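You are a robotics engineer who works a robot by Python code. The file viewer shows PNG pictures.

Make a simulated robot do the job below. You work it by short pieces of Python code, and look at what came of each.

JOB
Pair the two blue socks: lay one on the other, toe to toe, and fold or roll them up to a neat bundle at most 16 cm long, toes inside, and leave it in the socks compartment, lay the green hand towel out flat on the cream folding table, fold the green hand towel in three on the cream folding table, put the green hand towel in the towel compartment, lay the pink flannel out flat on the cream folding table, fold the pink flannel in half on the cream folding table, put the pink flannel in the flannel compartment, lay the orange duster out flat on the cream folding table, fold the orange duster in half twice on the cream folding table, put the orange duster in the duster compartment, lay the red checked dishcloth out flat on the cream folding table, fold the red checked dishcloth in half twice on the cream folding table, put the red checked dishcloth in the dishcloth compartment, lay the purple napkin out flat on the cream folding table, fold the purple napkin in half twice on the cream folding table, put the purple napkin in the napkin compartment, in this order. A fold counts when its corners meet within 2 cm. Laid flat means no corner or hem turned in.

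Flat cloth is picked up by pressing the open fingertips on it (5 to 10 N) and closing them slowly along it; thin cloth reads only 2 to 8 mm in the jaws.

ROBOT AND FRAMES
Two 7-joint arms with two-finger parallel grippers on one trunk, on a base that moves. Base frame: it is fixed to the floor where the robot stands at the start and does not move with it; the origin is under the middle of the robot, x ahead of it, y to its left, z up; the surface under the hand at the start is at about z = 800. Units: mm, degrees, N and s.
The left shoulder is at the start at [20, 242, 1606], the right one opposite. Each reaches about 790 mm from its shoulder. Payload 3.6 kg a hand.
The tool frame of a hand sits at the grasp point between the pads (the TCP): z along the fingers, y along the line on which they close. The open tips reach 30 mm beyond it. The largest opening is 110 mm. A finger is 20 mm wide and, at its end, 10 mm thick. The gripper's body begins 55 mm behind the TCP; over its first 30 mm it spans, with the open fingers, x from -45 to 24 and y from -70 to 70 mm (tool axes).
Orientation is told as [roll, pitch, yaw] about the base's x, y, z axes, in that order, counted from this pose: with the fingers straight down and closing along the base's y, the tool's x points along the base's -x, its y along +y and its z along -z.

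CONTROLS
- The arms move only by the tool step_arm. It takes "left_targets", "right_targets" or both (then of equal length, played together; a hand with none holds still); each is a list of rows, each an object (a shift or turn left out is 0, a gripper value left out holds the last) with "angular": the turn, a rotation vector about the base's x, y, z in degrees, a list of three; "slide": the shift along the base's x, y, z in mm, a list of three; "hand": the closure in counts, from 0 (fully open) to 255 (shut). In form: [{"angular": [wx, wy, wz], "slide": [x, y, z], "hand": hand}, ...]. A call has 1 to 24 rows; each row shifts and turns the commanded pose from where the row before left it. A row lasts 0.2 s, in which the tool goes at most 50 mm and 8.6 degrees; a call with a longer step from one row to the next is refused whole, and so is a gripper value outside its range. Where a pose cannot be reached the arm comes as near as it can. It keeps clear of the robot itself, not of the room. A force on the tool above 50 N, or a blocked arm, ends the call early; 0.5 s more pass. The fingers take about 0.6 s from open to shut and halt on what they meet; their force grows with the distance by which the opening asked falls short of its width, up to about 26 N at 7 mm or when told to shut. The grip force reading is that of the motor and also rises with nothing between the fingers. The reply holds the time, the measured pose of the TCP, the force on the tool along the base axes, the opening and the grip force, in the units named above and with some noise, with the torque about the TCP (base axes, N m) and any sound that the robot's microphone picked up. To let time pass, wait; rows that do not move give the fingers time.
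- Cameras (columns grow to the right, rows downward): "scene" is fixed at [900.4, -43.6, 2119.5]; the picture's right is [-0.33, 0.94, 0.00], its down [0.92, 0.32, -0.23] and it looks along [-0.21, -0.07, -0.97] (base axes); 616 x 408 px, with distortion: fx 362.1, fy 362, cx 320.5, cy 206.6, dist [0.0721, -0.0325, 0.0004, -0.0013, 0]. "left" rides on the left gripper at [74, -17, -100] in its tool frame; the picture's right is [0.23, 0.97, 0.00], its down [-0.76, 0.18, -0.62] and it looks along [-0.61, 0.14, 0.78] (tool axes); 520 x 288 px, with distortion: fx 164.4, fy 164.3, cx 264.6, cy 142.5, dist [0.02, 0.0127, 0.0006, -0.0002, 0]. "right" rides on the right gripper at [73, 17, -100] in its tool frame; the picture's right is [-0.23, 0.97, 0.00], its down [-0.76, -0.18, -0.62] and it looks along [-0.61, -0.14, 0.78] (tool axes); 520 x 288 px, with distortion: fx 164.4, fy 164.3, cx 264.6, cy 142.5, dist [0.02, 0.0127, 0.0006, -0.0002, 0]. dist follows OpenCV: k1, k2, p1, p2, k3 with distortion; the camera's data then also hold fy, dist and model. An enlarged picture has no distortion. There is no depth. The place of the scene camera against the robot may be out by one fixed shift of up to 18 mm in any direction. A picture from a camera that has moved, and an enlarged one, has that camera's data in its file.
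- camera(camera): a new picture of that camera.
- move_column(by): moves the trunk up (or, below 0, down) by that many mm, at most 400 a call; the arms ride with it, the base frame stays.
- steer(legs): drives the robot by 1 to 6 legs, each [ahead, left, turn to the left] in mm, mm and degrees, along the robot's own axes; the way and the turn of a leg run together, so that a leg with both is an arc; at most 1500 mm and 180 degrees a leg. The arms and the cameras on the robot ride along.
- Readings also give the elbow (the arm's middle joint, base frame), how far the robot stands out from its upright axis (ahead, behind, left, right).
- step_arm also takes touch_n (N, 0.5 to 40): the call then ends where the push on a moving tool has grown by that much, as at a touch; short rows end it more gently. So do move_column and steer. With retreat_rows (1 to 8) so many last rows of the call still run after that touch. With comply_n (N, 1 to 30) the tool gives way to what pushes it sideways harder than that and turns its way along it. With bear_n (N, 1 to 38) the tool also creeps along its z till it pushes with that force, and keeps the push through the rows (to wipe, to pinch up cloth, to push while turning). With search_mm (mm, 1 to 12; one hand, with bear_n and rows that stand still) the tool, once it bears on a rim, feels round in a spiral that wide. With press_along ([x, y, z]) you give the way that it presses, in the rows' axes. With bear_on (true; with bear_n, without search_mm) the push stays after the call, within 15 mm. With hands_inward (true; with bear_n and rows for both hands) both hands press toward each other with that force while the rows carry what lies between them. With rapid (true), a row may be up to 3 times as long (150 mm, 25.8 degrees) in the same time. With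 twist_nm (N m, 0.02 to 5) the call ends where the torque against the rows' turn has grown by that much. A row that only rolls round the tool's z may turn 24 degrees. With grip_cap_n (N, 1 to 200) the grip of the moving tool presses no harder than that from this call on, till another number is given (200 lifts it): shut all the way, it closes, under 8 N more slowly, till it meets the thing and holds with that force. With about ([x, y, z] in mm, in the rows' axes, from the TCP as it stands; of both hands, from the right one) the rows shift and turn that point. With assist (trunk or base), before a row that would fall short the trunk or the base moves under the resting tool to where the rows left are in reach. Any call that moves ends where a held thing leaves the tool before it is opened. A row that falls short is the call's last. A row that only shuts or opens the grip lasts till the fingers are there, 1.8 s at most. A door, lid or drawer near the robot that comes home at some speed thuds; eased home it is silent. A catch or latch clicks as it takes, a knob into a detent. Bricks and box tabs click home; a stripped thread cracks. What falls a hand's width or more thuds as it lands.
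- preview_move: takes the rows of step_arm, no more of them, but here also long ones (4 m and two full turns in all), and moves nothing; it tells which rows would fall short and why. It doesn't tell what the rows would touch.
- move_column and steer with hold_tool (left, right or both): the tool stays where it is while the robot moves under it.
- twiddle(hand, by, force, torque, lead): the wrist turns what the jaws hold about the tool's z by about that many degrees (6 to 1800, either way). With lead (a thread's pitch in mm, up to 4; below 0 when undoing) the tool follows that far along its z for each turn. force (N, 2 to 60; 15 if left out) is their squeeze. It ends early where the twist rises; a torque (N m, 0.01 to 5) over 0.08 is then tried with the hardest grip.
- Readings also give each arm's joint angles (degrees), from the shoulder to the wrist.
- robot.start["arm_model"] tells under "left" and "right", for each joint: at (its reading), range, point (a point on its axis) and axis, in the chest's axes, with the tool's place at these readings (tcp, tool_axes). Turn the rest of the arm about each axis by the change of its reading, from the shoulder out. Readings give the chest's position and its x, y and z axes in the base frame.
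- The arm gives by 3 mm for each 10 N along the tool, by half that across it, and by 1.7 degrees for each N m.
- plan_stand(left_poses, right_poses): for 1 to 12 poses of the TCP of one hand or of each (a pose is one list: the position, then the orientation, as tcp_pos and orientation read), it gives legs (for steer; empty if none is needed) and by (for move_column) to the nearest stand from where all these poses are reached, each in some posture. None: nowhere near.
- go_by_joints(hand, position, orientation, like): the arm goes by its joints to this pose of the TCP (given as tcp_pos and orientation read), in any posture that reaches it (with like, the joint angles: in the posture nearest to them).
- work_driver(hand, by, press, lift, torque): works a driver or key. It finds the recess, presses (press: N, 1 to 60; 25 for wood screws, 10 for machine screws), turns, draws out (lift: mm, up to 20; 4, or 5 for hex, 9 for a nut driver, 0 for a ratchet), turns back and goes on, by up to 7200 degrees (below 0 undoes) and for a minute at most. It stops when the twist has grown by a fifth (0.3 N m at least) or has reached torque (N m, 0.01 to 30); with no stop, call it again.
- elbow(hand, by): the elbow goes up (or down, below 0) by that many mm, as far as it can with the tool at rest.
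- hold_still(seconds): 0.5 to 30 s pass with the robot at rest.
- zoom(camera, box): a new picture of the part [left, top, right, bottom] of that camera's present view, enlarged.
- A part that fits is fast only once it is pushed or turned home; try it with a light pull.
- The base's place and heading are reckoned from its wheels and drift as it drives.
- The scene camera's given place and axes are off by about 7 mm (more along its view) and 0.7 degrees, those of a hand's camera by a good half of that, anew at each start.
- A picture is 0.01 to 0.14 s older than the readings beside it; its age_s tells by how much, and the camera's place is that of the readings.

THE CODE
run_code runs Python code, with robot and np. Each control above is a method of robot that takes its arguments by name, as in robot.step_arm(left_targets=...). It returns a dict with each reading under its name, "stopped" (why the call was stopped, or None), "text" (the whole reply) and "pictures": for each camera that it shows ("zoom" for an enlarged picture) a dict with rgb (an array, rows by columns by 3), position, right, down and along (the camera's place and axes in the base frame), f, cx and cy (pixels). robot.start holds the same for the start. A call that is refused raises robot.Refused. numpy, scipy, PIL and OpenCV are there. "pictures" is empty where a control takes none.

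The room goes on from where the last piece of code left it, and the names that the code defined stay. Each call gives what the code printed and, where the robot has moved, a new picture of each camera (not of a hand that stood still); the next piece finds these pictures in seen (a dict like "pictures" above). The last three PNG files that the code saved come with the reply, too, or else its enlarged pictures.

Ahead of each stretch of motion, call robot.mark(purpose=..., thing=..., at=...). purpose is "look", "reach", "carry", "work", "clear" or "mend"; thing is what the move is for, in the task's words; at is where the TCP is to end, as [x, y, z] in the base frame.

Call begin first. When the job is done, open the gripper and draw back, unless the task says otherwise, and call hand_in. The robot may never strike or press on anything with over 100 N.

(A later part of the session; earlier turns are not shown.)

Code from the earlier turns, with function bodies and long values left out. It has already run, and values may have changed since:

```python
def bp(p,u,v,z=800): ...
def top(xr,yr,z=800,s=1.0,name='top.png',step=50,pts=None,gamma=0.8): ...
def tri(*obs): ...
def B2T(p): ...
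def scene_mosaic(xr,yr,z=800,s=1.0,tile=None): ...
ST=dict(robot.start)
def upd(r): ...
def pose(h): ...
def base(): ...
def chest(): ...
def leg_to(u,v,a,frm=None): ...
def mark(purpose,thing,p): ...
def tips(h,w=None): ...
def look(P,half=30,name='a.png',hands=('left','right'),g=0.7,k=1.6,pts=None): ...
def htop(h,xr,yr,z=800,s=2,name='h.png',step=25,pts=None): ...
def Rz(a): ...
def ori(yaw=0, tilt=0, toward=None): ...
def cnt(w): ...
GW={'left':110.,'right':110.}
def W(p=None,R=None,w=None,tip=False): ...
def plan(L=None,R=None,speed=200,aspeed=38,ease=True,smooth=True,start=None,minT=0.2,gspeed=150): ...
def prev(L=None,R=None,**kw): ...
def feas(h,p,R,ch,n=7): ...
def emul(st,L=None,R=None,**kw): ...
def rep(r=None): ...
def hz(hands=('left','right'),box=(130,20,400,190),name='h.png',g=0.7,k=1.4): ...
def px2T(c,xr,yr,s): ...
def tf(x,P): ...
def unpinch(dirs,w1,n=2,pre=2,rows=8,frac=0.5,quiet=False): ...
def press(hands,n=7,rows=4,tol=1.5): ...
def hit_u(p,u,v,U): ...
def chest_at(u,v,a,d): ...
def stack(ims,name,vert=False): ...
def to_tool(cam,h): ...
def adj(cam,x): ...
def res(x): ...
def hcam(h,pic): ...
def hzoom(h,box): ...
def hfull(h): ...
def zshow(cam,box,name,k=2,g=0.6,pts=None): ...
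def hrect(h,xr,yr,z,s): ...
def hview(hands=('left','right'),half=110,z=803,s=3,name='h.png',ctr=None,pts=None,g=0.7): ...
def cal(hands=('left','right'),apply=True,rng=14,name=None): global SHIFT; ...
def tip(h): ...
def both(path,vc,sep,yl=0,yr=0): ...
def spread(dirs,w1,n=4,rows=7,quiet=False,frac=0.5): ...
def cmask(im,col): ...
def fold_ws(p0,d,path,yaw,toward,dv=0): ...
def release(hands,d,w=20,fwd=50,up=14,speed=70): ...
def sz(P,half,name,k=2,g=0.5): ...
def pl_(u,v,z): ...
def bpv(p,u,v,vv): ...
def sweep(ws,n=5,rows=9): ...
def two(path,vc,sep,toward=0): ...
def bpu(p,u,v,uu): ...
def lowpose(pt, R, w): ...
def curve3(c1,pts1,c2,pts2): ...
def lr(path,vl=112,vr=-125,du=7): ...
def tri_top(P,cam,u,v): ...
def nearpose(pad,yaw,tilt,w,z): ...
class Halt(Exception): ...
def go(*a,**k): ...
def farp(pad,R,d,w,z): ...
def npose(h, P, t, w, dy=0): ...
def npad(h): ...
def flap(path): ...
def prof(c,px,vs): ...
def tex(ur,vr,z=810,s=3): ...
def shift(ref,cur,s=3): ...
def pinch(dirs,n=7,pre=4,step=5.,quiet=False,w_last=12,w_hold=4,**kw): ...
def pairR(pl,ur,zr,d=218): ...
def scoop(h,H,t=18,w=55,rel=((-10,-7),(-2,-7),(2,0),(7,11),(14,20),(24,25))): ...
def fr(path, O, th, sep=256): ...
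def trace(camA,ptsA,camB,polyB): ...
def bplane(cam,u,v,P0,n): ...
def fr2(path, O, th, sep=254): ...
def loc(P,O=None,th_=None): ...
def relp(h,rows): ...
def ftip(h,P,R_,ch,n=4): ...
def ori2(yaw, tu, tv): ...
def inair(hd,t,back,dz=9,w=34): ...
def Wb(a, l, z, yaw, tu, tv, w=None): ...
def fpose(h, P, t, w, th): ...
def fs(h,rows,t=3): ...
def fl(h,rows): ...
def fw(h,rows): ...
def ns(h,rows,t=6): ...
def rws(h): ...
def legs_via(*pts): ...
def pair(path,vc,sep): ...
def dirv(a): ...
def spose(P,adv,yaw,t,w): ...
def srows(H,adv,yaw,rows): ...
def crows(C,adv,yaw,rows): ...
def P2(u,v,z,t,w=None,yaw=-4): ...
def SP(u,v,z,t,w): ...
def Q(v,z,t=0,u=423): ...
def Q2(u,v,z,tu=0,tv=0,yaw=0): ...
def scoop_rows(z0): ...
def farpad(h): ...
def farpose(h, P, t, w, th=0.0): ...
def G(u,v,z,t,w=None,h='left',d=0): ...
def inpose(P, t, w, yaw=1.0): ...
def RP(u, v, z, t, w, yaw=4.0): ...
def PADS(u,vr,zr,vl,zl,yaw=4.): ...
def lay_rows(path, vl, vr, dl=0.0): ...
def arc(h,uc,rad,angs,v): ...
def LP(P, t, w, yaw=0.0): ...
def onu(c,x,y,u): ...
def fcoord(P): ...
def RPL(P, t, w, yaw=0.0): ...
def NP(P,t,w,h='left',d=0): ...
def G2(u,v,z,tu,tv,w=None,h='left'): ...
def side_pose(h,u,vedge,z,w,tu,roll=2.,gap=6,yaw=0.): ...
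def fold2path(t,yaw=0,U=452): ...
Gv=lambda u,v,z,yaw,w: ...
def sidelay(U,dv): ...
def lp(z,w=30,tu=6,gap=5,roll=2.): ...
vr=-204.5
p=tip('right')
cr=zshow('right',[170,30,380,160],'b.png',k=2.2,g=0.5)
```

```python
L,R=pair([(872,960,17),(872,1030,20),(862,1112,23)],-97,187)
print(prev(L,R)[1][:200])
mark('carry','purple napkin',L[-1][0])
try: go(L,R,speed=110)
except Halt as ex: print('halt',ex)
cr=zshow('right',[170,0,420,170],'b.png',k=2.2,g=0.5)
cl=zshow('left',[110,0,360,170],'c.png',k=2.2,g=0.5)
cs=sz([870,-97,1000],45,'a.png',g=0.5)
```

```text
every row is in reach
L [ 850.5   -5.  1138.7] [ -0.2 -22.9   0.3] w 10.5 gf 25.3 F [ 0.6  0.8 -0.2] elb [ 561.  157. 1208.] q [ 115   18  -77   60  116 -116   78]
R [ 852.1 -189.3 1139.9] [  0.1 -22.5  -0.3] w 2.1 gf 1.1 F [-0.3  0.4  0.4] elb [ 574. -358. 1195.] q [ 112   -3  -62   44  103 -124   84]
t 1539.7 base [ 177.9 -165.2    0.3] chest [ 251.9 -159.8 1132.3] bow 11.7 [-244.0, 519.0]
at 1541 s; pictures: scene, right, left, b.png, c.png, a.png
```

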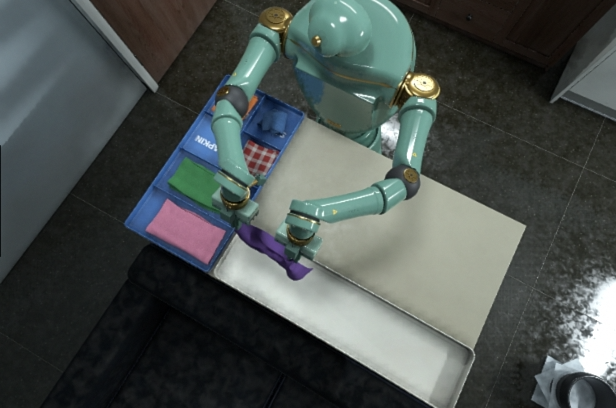

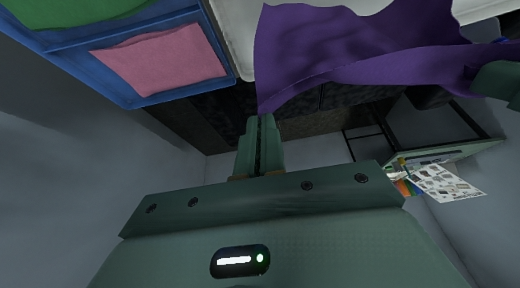

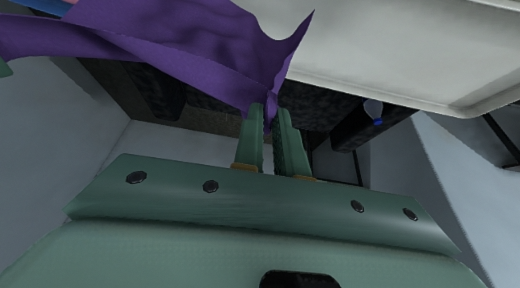

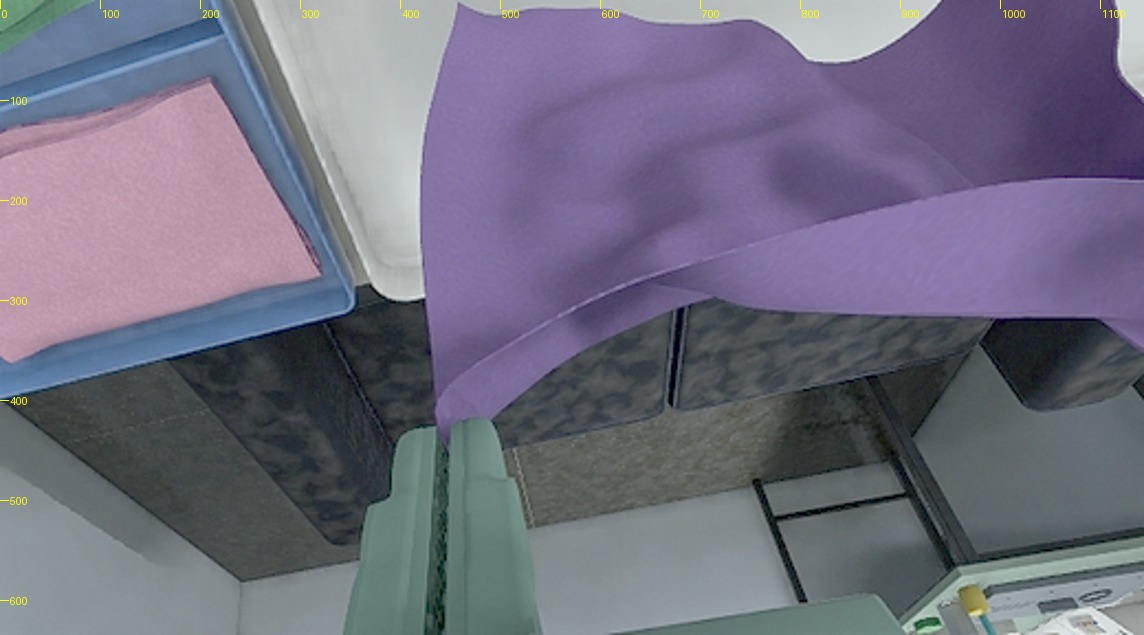

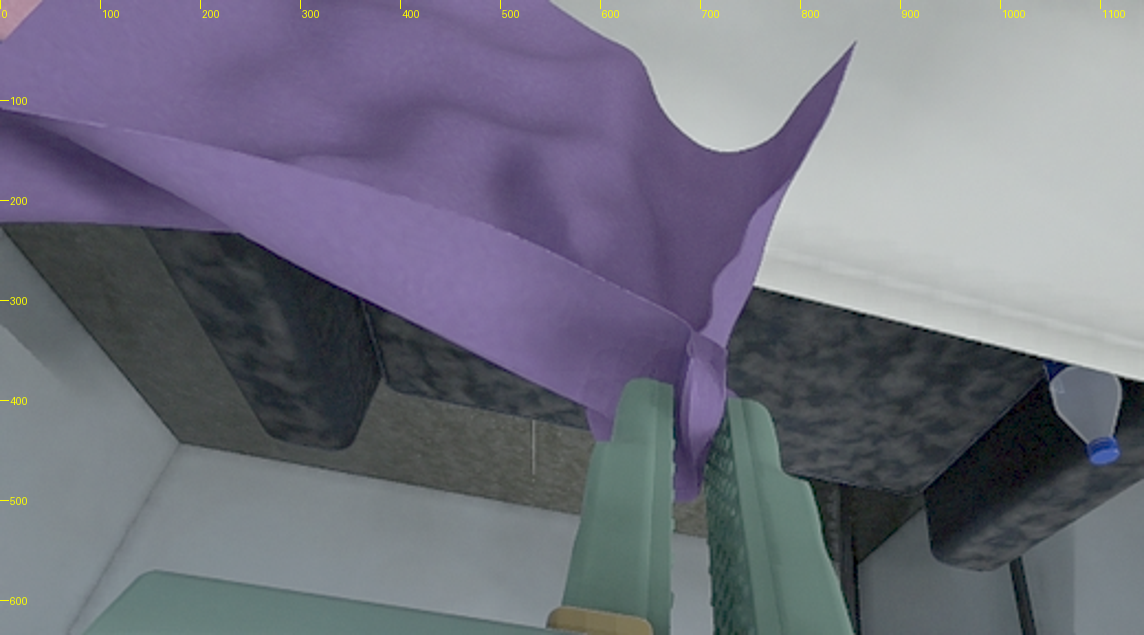

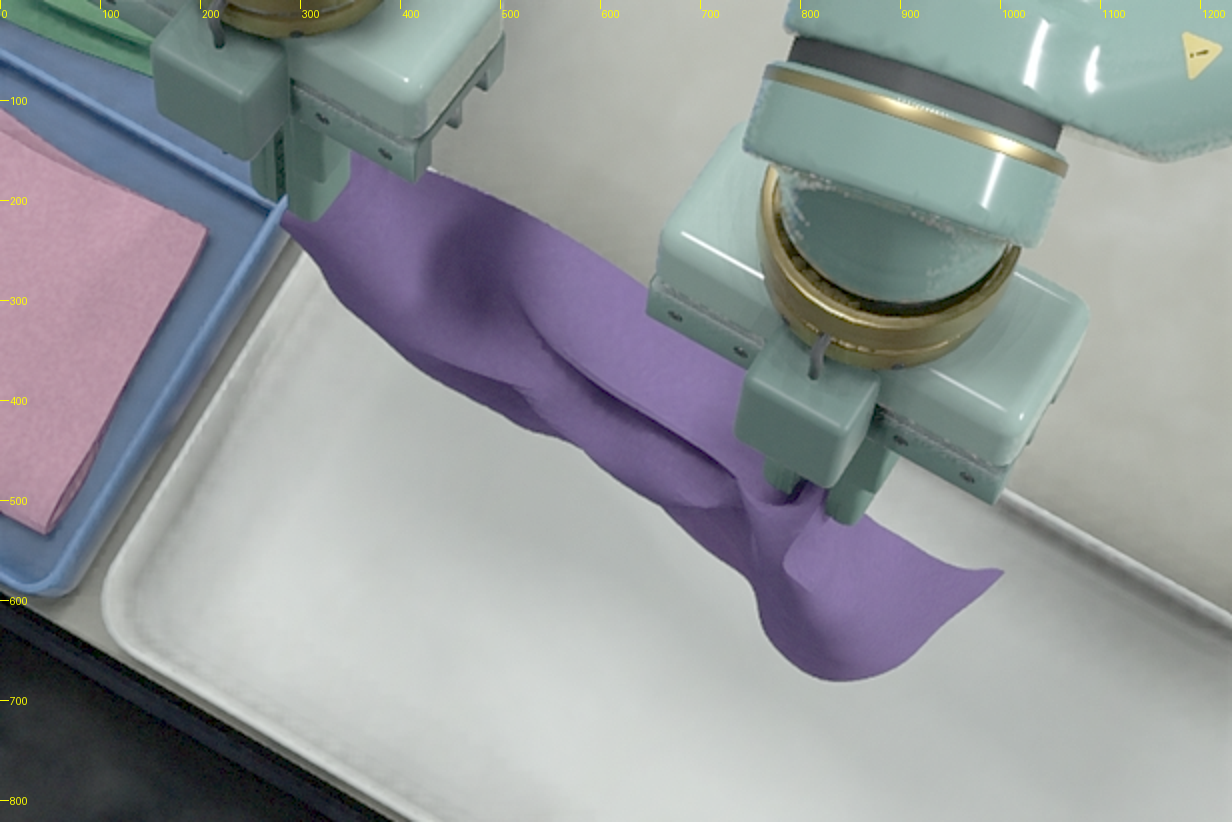

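```python
print('BL',tri((cl,856,43),(cs,1003,572)))
print('wave',tri((cl,725,152),(cs,840,680)))
print('BR',[bp(cr,459,3,z).round(0).tolist() for z in (860,875,890)])
print(tip('left'),tip('right'))
cr=zshow('right',[200,0,520,180],'b.png',k=2.2,g=0.5)
cl=zshow('left',[0,0,320,180],'c.png',k=2.2,g=0.5)
```

```text
BL (array([851.3,  38.9, 934.2]), array([0.1, 0.1]))
wave (array([911.1,   5.8, 915.2]), array([0.7, 0.7]))
BR [[869.0, -170.0, 860.0], [864.0, -170.0, 875.0], [858.0, -170.0, 890.0]]
[ 862.2   -5.1 1111.1] [ 863.5 -189.3 1112.2]
at 1541 s; pictures: b.png, c.png
```

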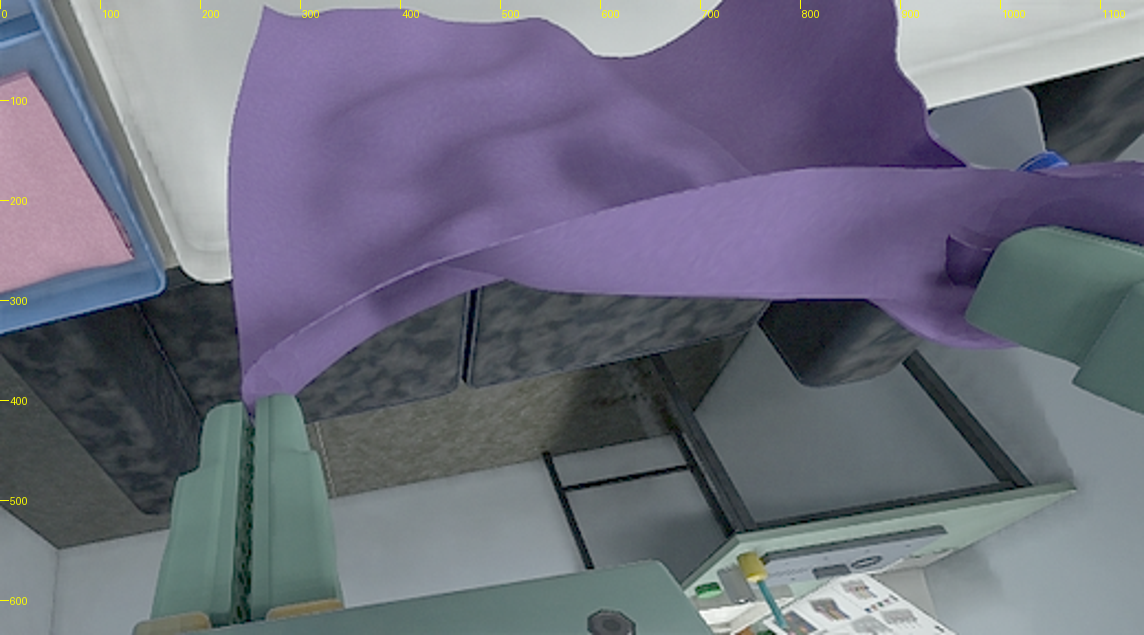

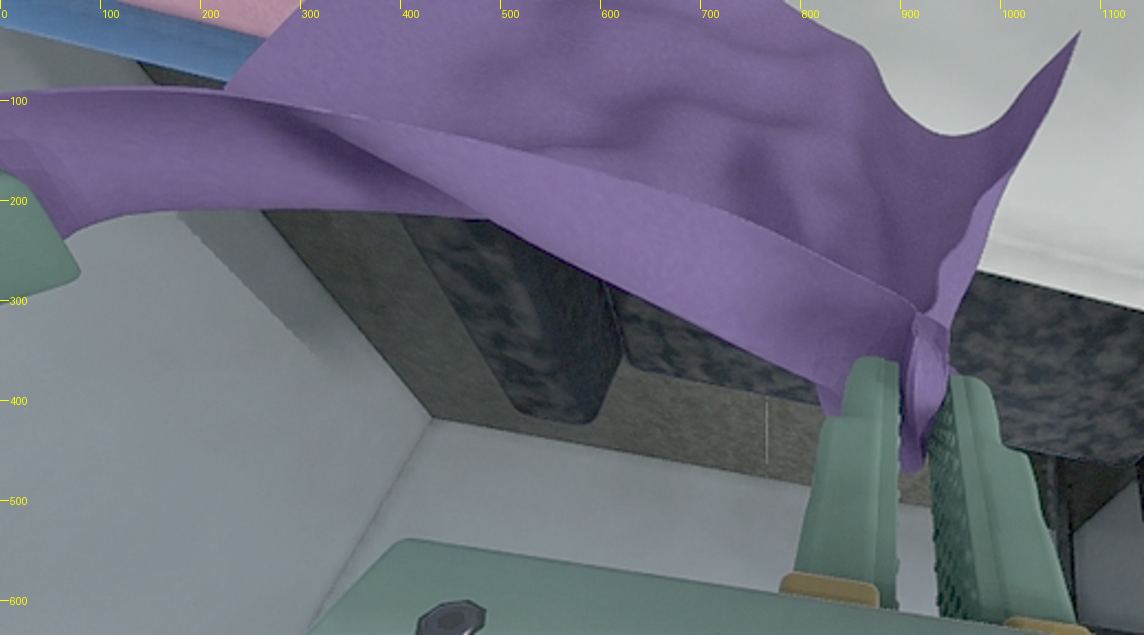

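```python
mark('carry','purple napkin',[670,630,1140])
r=upd(robot.steer(legs=legs_via((70,120,0),(-15,478,0))));rep(r)
print(tip('left'),tip('right'))
cl=zshow('left',[100,0,520,230],'c.png',k=2.2,g=0.6)
top((330,900),(300,760),801,1.6,'a.png');
```

```text
L [ 648.8  649.  1138.9] [ -0.1 -23.3   0.4] w 10.5 gf 25.8 F [-0.3  0.8 -0.2] elb [ 362.  812. 1206.] q [ 115   19  -77   61  116 -115   78]
R [ 649.1  464.4 1140.1] [ -0.  -23.2   0. ] w 2.1 gf 1.4 F [-0.2  0.7 -0.1] elb [ 374.  292. 1192.] q [ 111   -2  -62   45  103 -124   85]
t 1546.3 base [-23.7 492.1   0.8] chest [  49.5  490.4 1131. ] bow 11.6 [-245.0, 518.0]
[ 660.7  649.  1111.3] [ 660.9  464.4 1112.5]
at 1548 s; pictures: scene, right, left, c.png, a.png
```

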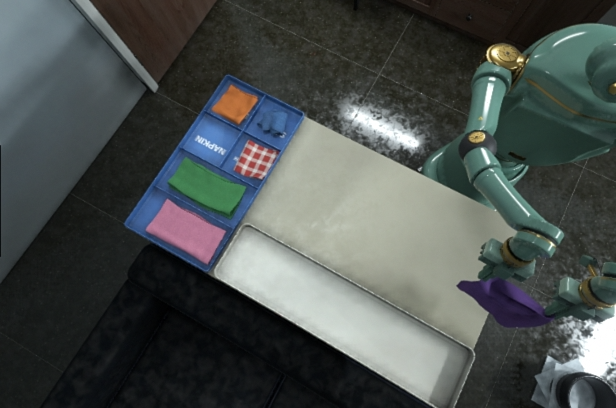

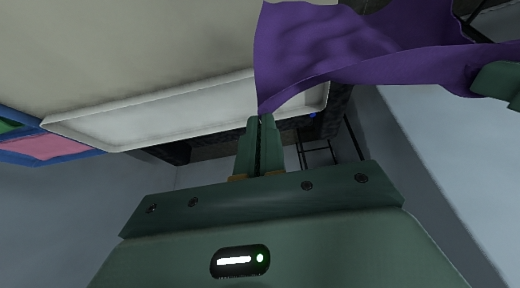

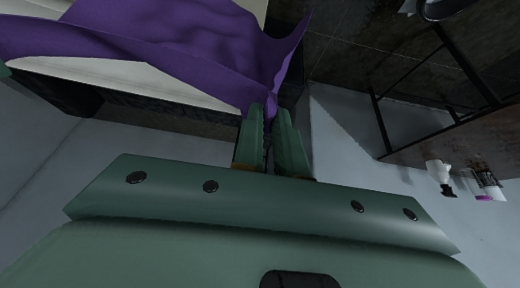

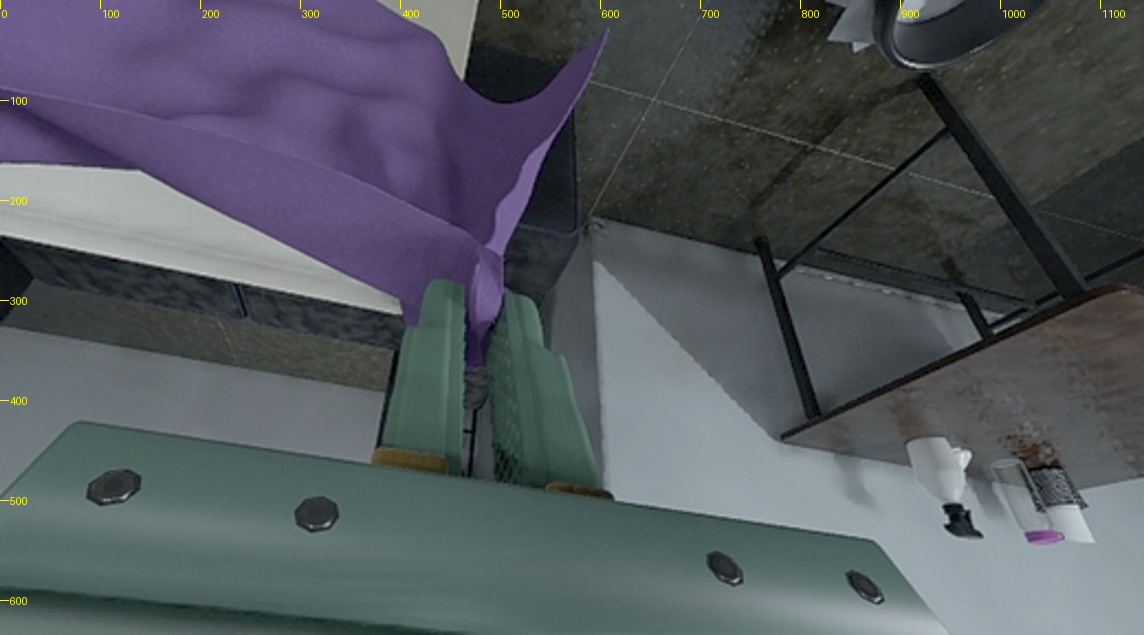

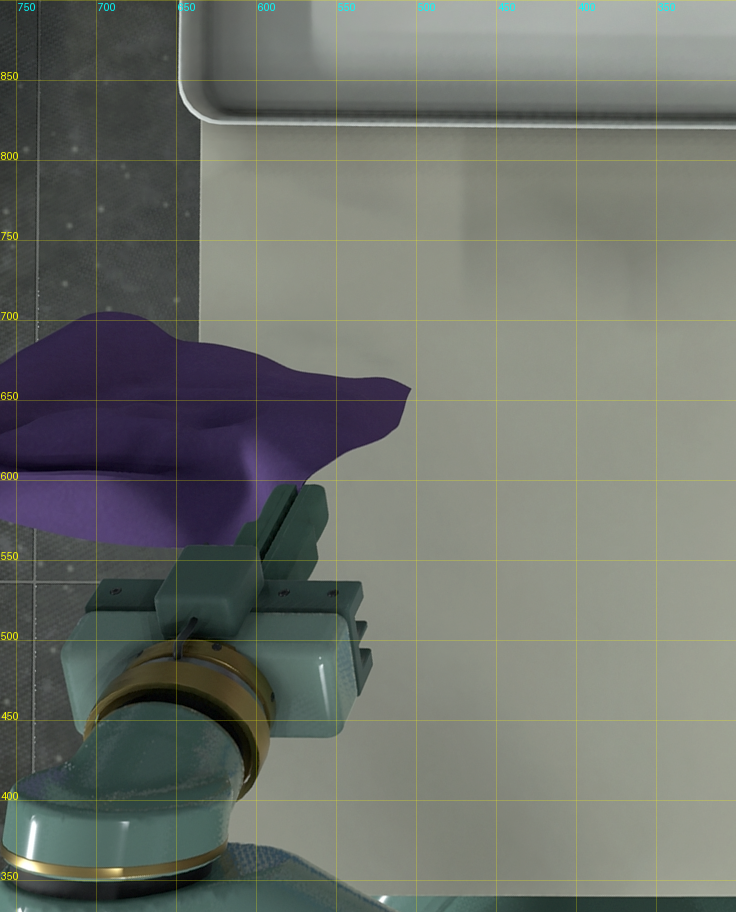

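```python
print(bp(cl,478,0,801),bp(cl,468,80,801))
path=[(672,1050,21),(672,1008,20),(650,990,18),(610,976,16),(570,953,14)]
L,R=pair(path,478,188)
print(prev(L,R)[1][:200])
mark('work','purple napkin',L[-1][0])
try: go(L,R,speed=120)
except Halt as ex: print('halt',ex)
top((400,800),(300,700),801,2.4,'a.png',gamma=0.6);
cr=zshow('right',[200,0,520,180],'b.png',k=2,g=0.5)
cl=zshow('left',[40,0,360,180],'c.png',k=2,g=0.5)
```

```text
[704.1 635.6 801. ] [757.3 640.2 801. ]
every row is in reach
L [563.9 571.  983.7] [  0.1 -14.2   0.2] w 10.5 gf 26.2 F [-0.6  0.5 -0.2] elb [ 367.  816. 1137.] q [ 103   20  -84   86  113 -109   99]
R [564.  382.5 982.1] [ -0.2 -14.2   0.1] w 2.1 gf 1.4 F [ 0.1  0.  -0.5] elb [ 370.  152. 1089.] q [  92   24  -69   90  111 -124  104]
t 1550.9 base [-23.6 492.    0.8] chest [  49.6  489.9 1131. ] bow 11.7 [-245.0, 518.0]
at 1551 s; pictures: scene, right, left, a.png, b.png, c.png
```

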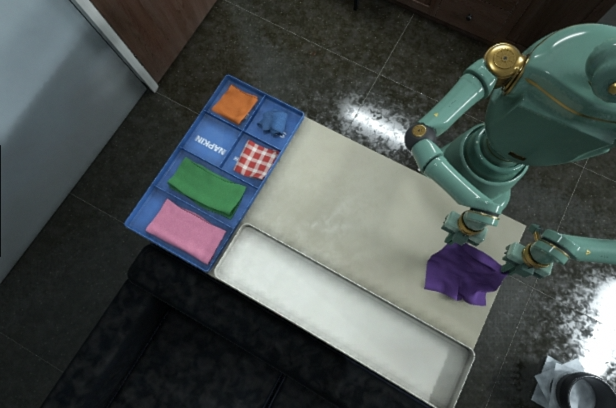

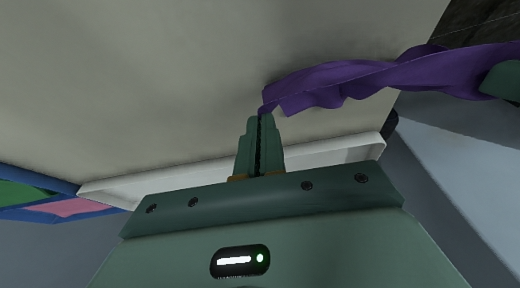

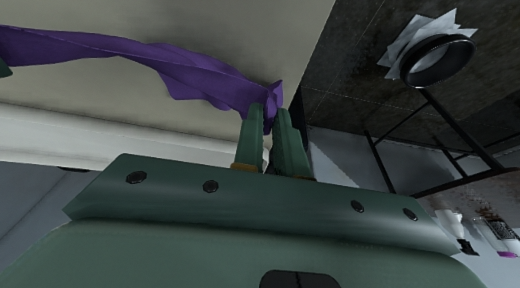

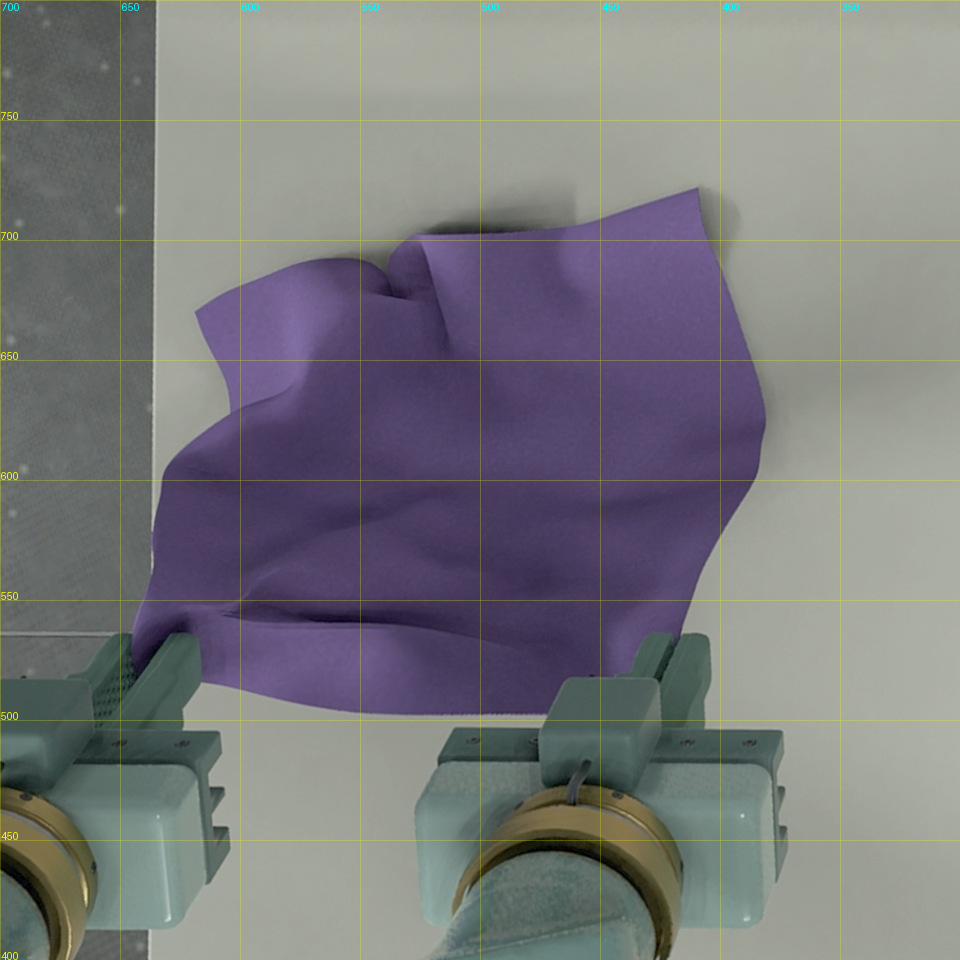

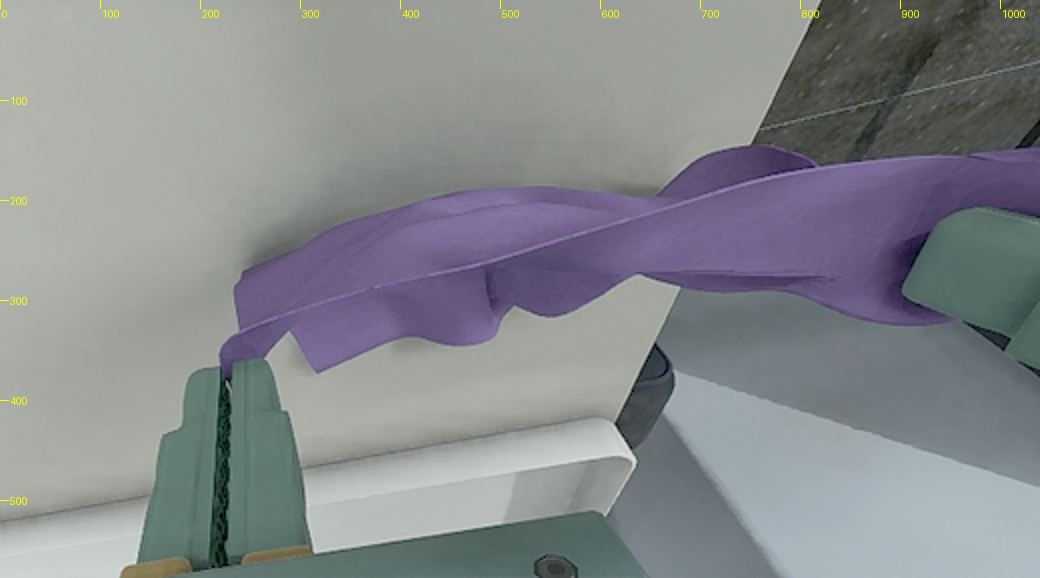

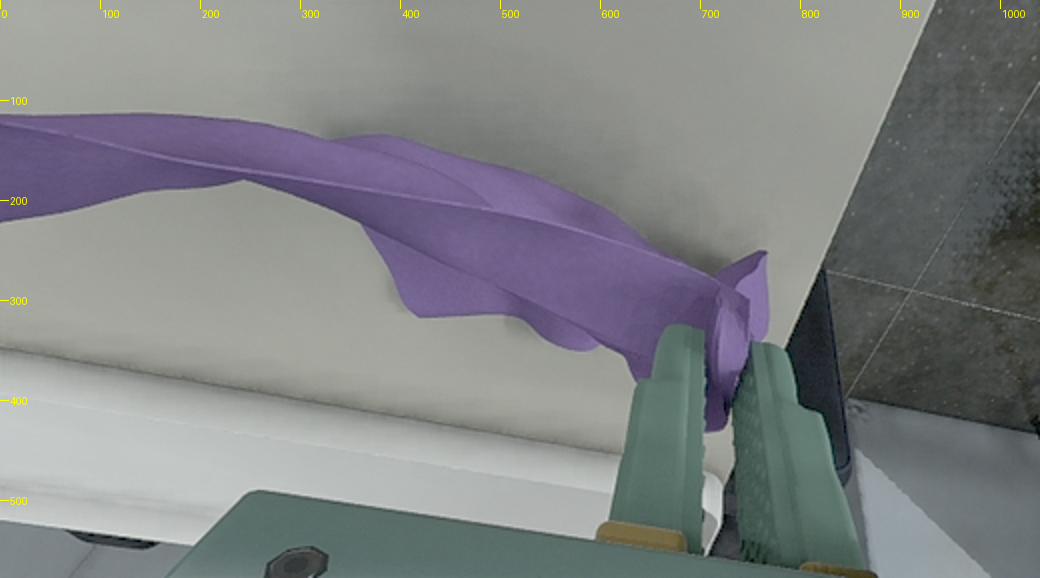

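```python
path=[(528,918,11),(482,877,8),(438,842,4),(408,823,1),(392,815,0)]
L,R=pair(path,480,189)
mark('work','purple napkin',L[-1][0])
try: go(L,R,speed=110)
except Halt as ex: print('halt',ex)
top((330,720),(300,700),802,2.4,'a.png',gamma=0.6);
cr=zshow('right',[180,20,440,180],'b.png',k=2,g=0.5)
cl=zshow('left',[100,20,360,180],'c.png',k=2,g=0.5)
```

```text
L [392.6 574.2 843.3] [ 0.1  0.4 -0.1] w 10.5 gf 26.4 F [-0.5 -1.   0.2] elb [ 347.  856. 1073.] q [  91   28  -96  114  108 -102  118]
R [391.4 384.2 845. ] [0.3 0.3 0. ] w 2.1 gf 1.1 F [-0.1 -0.8  0.2] elb [ 325.  106. 1017.] q [  76   34  -80  118  110 -118  122]
t 1554.2 base [-23.6 492.    0.8] chest [  49.6  489.9 1130.8] bow 11.7 [-245.0, 518.0]
at 1554 s; pictures: scene, right, left, a.png, b.png, c.png
```

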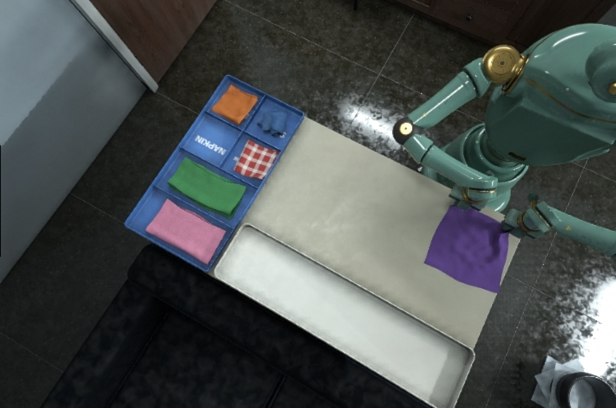

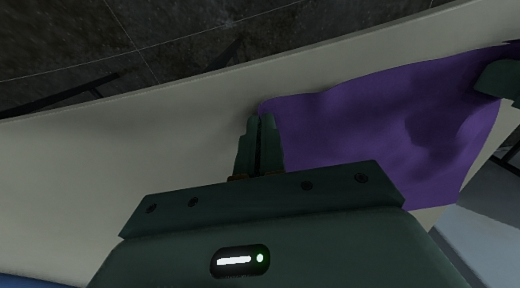

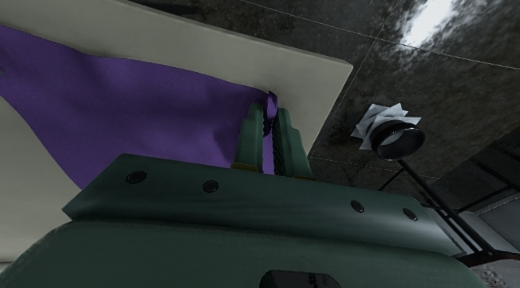

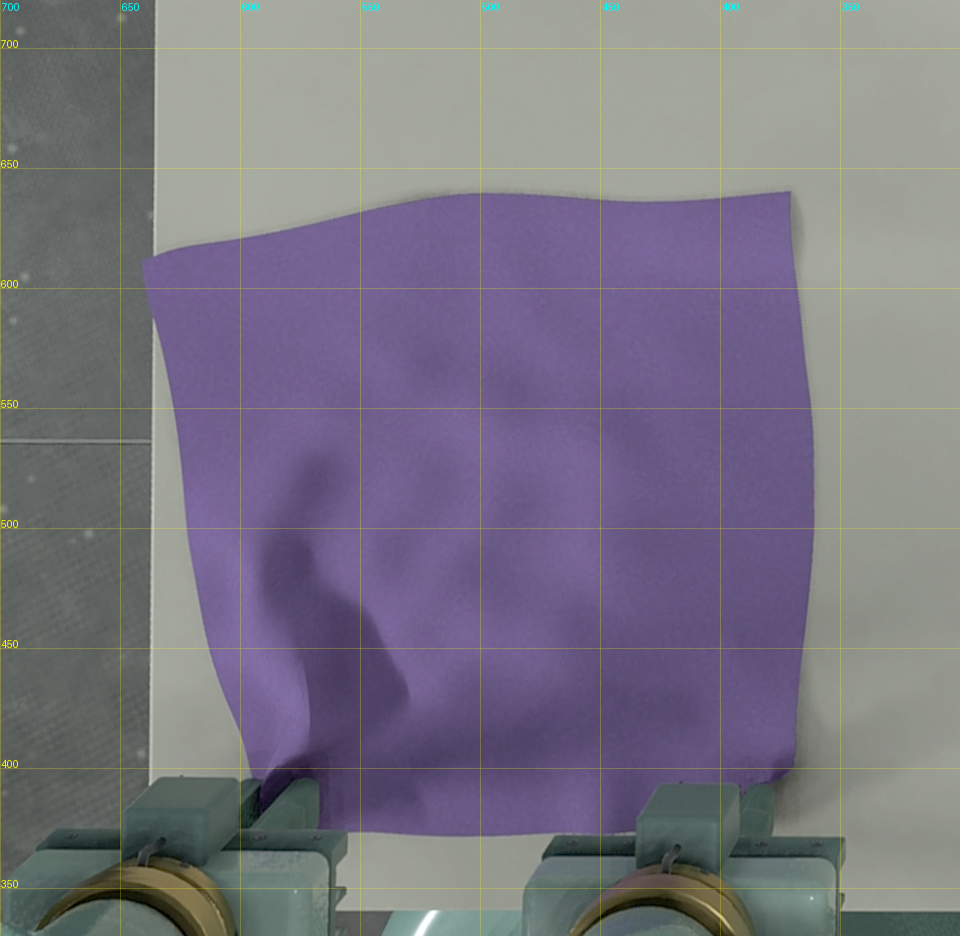

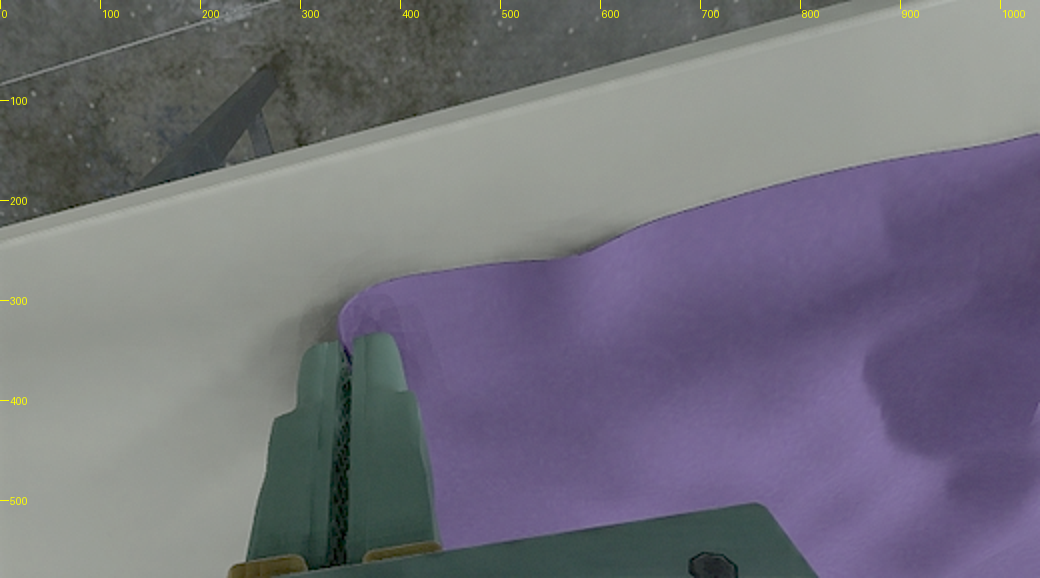

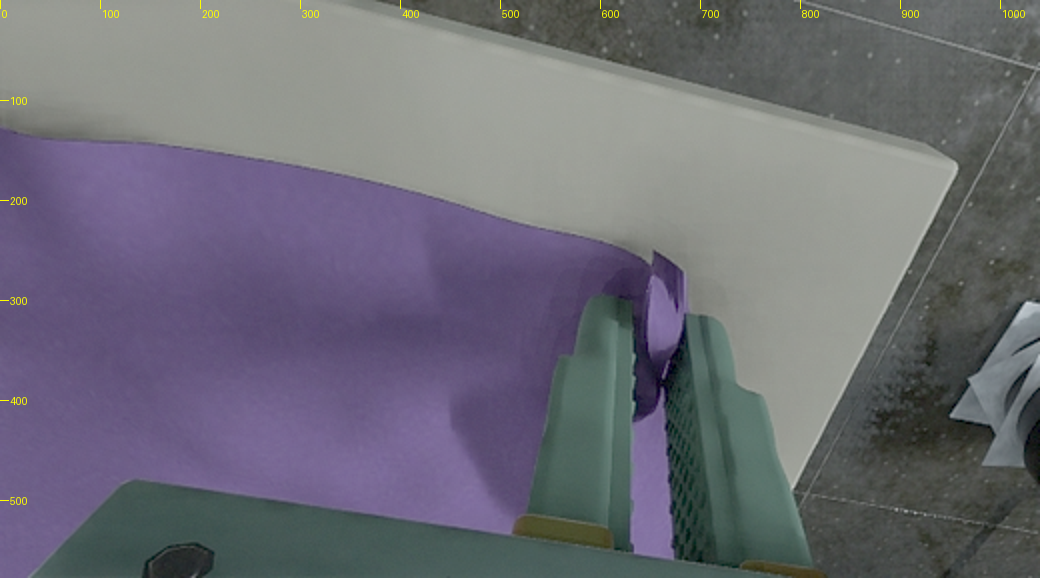

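```python
cs=sz([395,575,808],11,'a.png',g=0.5)
cr=zshow('right',[420,15,520,115],'b.png',k=2,g=0.45)
cl=zshow('left',[235,75,305,145],'c.png',k=2,g=0.45)
```

```text
at 1554 s; pictures: a.png, b.png, c.png
```

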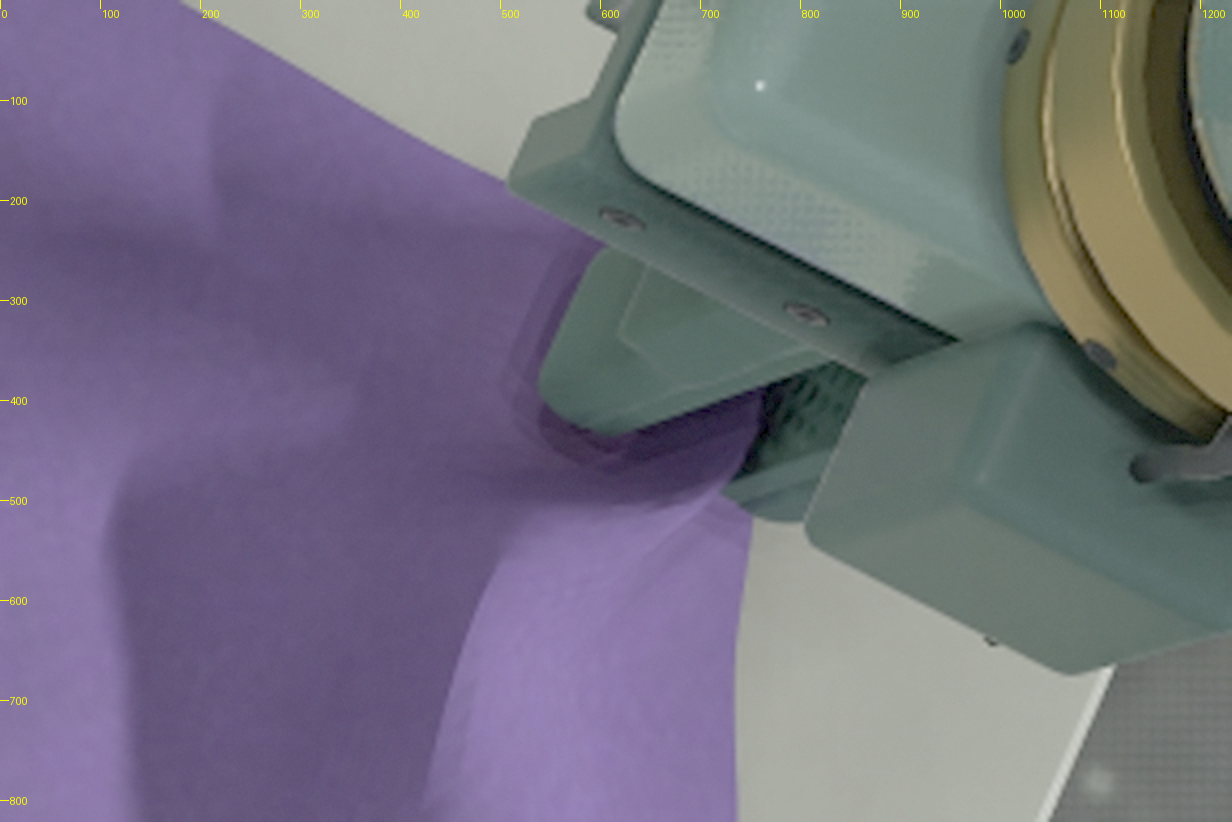

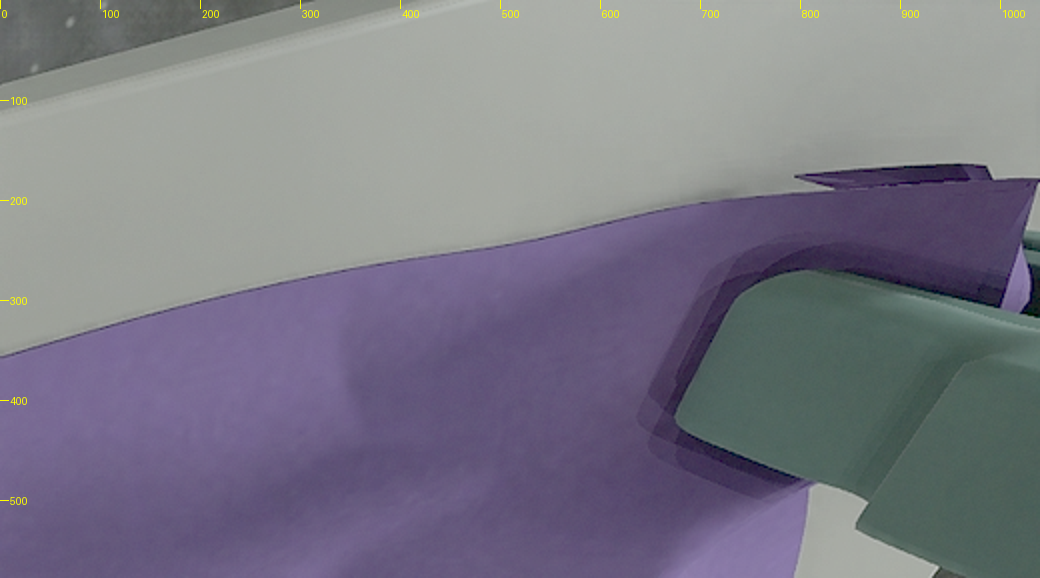

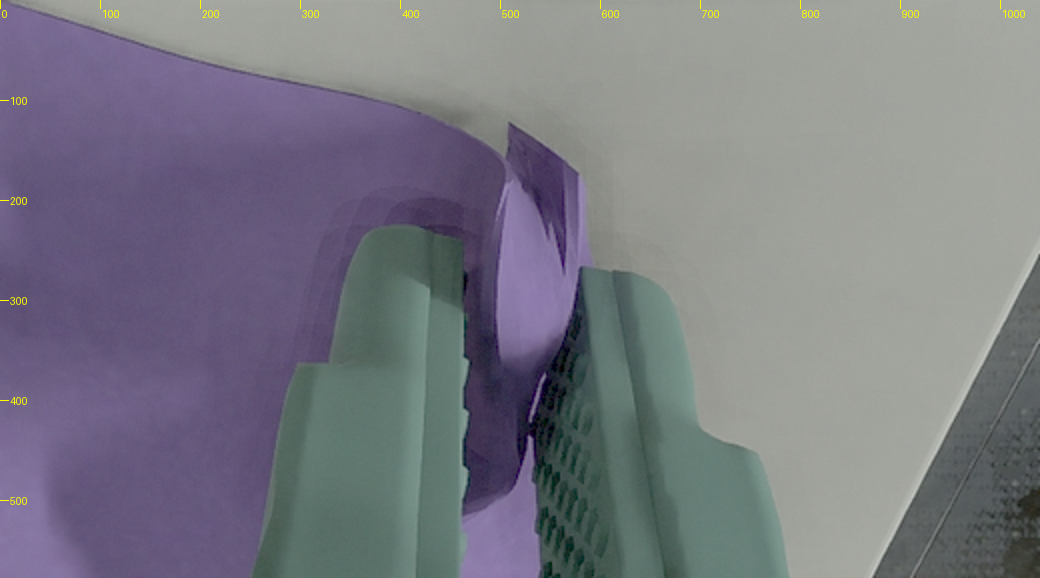

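```python
mark('work','purple napkin',[398,590,872])
L=[W([402,570,832],ori(0,0),None,tip=True),W([410,572,842],ori(0,0),None,tip=True)]
R=[W([392,382,810],ori(0,0),None,tip=True),W([392,381,806],ori(0,0),None,tip=True)]
try:
    go(L,R,speed=50,quiet=True)
except Halt as ex: print('halt',ex)
L=[W([410,580,843],ori(0,0),28,tip=True),W([408,594,848],ori(0,0),56,tip=True)]
R=[W([392,374,805],ori(0,0),16,tip=True),W([392,361,805],ori(0,0),42,tip=True)]
mark('clear','purple napkin',L[-1][0])
try: go(L,R,speed=45)
except Halt as ex: print('halt',ex)
top((330,720),(300,700),802,2.4,'a.png',gamma=0.6);
cr=zshow('right',[180,60,360,170],'b.png',k=2,g=0.5)
cl=zshow('left',[160,30,360,160],'c.png',k=2,g=0.5)
```

```text
L [407.4 595.9 877.5] [-0.3 -0.1 -0.1] w 56.5 gf 0.0 F [ 0.6 -0.8 -0.9] elb [ 342.  879. 1093.] q [  95   32  -94  115  114 -103  115]
R [390.2 362.2 835. ] [-0.  -0.1 -0.1] w 41.9 gf 0.1 F [ 0.4 -0.4  0.5] elb [ 308.   85. 1005.] q [  73   38  -78  120  107 -118  119]
t 1557.0 base [-23.6 492.    0.8] chest [  49.6  490.5 1131.7] bow 11.6 [-245.0, 518.0]
at 1557 s; pictures: scene, right, left, a.png, b.png, c.png
```

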